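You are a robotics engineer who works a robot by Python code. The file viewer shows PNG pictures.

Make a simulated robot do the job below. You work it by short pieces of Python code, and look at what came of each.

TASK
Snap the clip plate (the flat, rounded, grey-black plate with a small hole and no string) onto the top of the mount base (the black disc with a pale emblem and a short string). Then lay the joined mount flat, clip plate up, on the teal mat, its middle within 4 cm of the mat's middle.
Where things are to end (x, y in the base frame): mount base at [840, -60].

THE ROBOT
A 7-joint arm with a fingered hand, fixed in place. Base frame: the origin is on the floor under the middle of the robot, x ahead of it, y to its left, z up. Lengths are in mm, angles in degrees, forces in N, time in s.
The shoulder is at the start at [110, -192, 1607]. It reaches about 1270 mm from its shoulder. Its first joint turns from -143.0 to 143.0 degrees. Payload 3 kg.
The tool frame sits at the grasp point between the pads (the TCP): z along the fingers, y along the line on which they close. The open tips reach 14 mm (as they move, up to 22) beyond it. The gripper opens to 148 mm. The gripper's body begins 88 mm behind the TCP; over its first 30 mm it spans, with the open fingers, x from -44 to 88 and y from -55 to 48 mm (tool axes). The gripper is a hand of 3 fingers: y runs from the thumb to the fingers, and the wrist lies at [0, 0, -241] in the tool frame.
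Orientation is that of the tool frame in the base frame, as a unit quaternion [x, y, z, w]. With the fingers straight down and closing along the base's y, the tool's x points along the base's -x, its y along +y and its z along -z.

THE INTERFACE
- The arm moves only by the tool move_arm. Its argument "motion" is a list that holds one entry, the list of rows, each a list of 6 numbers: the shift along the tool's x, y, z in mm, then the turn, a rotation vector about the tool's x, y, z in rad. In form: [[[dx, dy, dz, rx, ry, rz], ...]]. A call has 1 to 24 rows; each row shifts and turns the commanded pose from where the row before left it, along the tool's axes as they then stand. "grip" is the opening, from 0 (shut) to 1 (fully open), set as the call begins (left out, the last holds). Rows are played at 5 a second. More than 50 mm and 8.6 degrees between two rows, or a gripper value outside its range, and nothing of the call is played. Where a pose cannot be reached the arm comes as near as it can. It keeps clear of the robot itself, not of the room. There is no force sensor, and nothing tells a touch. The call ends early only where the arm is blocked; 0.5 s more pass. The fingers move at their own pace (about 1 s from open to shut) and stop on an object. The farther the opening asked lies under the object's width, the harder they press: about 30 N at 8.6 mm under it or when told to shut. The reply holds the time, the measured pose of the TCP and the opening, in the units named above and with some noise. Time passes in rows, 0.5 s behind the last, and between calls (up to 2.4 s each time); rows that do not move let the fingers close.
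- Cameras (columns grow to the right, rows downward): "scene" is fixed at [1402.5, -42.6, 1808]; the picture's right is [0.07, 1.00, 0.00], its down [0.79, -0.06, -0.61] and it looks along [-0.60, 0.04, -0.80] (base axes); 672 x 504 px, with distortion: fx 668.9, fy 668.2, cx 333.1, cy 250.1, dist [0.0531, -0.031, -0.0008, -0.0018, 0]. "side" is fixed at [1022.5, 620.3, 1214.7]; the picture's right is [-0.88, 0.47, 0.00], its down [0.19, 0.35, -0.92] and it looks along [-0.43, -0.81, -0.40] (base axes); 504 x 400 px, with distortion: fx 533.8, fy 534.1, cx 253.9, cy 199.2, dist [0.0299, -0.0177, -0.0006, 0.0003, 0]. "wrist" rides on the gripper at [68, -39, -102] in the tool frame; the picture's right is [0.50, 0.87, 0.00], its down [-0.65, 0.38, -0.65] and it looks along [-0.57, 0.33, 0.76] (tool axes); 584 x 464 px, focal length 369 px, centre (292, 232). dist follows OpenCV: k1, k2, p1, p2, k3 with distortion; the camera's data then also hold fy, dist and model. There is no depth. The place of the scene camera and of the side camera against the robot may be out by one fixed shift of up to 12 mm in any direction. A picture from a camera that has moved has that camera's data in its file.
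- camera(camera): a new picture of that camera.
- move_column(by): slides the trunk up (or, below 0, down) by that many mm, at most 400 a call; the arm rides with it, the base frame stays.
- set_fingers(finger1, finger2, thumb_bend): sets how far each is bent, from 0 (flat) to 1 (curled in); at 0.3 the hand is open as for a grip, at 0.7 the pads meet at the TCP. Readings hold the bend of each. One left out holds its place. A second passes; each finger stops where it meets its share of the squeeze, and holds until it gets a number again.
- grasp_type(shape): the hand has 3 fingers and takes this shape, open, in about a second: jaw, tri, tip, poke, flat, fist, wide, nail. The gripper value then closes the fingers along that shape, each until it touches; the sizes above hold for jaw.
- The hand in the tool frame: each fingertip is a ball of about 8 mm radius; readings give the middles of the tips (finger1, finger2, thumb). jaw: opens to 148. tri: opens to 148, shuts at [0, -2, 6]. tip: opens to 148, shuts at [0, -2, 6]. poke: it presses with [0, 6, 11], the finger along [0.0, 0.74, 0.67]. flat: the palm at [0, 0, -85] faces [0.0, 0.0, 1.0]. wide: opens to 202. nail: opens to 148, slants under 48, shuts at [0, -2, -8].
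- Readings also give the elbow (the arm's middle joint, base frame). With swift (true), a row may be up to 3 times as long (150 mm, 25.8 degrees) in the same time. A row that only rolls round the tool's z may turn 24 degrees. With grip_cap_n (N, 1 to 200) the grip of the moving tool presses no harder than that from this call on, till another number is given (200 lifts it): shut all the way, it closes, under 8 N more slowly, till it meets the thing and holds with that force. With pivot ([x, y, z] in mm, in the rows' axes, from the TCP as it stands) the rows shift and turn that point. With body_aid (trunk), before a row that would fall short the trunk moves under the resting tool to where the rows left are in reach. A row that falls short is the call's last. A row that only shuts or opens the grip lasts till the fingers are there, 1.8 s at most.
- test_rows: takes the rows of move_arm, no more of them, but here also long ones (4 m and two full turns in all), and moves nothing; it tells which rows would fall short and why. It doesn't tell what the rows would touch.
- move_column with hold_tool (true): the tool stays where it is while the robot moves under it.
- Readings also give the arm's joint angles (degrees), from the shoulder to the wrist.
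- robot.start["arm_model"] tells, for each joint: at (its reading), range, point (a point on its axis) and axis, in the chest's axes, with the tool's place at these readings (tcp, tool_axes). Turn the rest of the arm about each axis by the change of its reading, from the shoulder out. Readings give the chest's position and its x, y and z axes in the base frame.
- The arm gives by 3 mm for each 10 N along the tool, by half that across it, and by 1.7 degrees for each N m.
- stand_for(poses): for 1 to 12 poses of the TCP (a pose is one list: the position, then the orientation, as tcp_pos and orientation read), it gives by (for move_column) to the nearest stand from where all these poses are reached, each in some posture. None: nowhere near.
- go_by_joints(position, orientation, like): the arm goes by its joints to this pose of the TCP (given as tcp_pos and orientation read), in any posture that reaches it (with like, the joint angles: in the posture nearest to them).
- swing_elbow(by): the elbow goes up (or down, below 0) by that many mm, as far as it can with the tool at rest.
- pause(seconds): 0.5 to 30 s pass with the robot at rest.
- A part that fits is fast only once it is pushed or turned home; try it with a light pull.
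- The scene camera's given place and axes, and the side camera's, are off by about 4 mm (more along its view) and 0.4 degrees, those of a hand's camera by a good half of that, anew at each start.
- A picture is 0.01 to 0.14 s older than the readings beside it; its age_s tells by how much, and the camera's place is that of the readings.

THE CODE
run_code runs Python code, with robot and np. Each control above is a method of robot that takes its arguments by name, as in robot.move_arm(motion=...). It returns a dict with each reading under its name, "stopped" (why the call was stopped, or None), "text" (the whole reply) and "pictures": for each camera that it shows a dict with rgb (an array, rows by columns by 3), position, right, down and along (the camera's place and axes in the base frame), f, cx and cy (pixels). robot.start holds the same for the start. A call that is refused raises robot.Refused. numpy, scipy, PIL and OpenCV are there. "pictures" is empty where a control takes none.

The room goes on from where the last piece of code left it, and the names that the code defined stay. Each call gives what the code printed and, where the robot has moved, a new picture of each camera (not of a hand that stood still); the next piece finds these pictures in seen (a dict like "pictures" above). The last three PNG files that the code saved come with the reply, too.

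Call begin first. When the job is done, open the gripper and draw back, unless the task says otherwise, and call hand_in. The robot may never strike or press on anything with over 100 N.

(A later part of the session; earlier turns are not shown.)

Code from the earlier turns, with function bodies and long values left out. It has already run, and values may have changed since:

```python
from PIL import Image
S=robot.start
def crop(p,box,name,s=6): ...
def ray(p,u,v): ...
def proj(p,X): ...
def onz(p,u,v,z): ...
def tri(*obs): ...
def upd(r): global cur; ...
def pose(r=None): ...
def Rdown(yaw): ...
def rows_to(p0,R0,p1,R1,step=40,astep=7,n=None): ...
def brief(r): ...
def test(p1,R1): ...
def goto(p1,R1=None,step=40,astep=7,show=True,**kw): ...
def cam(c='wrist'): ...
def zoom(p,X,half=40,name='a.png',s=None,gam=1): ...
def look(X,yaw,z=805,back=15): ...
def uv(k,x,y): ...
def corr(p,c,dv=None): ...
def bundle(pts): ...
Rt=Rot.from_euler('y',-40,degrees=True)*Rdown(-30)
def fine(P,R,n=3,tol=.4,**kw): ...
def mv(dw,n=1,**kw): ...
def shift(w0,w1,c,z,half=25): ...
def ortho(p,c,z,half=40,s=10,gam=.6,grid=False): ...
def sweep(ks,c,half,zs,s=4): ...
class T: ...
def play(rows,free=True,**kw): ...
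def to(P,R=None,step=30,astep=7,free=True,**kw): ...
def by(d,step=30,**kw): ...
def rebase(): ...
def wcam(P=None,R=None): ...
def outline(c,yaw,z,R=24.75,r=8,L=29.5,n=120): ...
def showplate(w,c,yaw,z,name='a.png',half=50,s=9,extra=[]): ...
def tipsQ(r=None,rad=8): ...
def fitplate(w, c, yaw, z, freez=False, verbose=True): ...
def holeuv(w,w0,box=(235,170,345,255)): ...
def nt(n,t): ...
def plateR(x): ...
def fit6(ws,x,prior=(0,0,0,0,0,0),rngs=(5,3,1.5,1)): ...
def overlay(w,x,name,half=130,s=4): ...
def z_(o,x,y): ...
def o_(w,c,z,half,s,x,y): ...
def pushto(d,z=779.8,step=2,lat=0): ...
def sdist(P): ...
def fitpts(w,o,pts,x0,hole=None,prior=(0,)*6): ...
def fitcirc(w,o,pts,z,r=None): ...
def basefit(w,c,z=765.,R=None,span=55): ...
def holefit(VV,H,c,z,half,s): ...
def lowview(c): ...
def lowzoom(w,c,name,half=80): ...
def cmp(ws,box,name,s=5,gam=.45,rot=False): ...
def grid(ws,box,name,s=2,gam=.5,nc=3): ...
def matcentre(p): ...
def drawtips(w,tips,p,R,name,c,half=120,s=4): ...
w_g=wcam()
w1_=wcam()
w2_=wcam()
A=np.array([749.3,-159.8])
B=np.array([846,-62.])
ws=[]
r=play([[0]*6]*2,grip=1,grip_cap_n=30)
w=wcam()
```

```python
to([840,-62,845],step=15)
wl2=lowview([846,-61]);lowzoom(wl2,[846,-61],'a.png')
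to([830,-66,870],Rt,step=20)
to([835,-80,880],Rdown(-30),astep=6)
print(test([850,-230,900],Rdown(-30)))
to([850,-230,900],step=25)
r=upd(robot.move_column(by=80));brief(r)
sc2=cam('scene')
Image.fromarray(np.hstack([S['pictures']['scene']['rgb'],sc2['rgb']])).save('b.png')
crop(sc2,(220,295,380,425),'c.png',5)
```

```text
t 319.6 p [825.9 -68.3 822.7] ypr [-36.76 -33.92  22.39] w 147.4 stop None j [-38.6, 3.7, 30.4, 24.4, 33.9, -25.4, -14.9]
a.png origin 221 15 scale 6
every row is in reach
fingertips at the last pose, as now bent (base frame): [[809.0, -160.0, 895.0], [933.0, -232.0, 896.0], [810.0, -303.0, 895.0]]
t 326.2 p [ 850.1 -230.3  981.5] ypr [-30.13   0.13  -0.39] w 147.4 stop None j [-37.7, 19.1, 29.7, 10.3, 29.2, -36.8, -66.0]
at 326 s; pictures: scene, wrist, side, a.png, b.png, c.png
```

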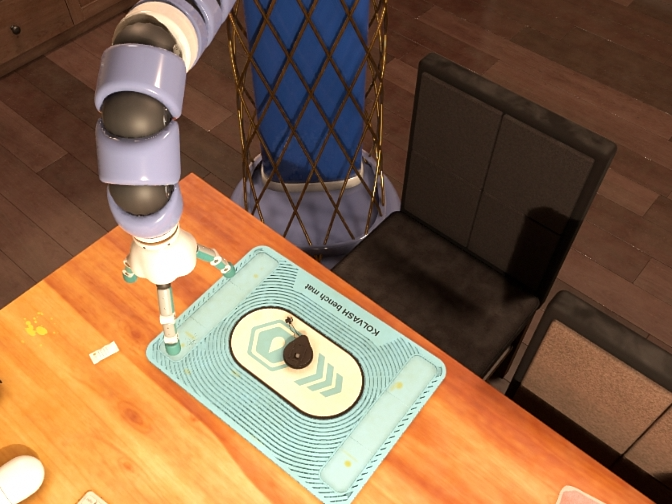

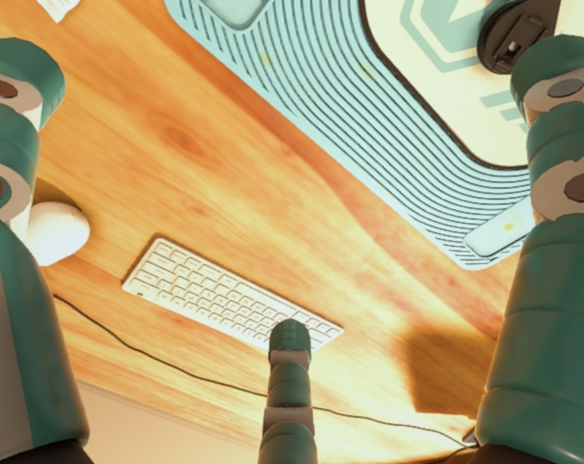

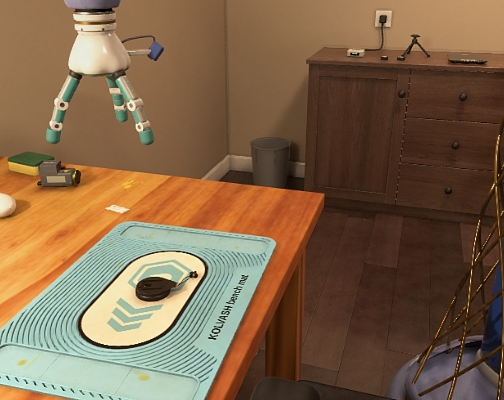

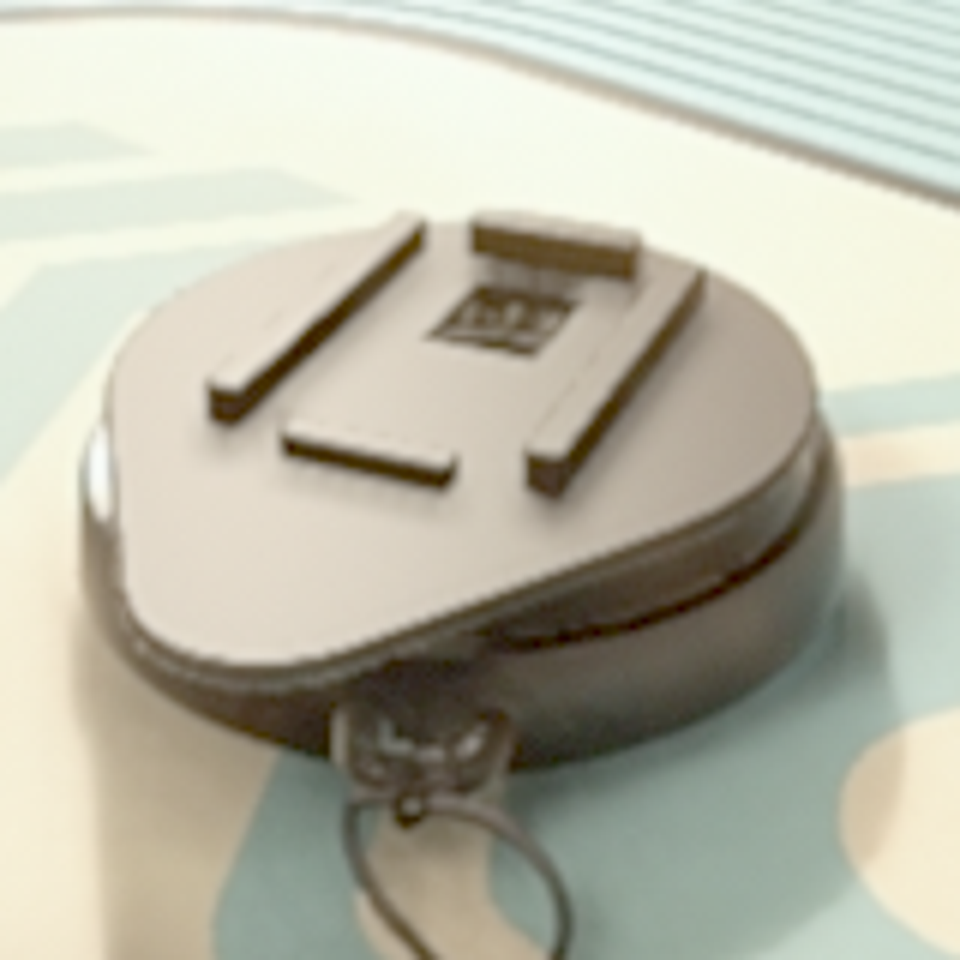

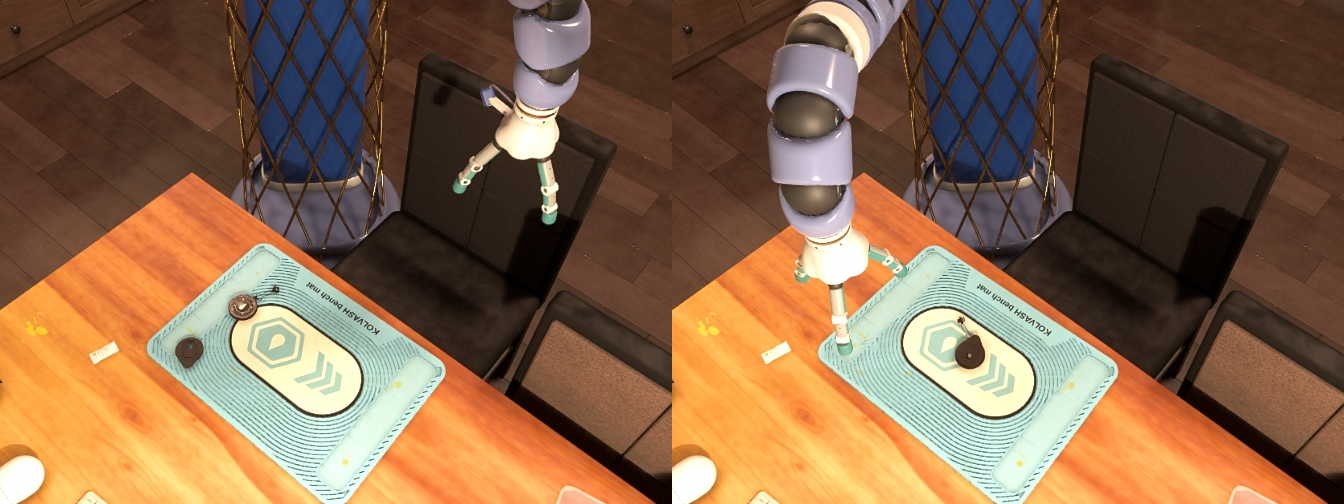

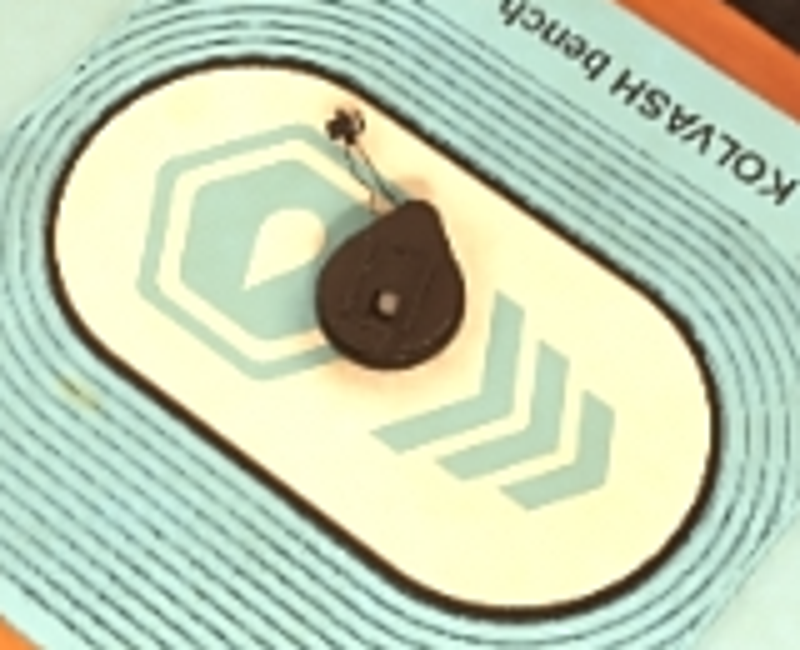

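Request:
hand_in()

```text
Handed in.
```

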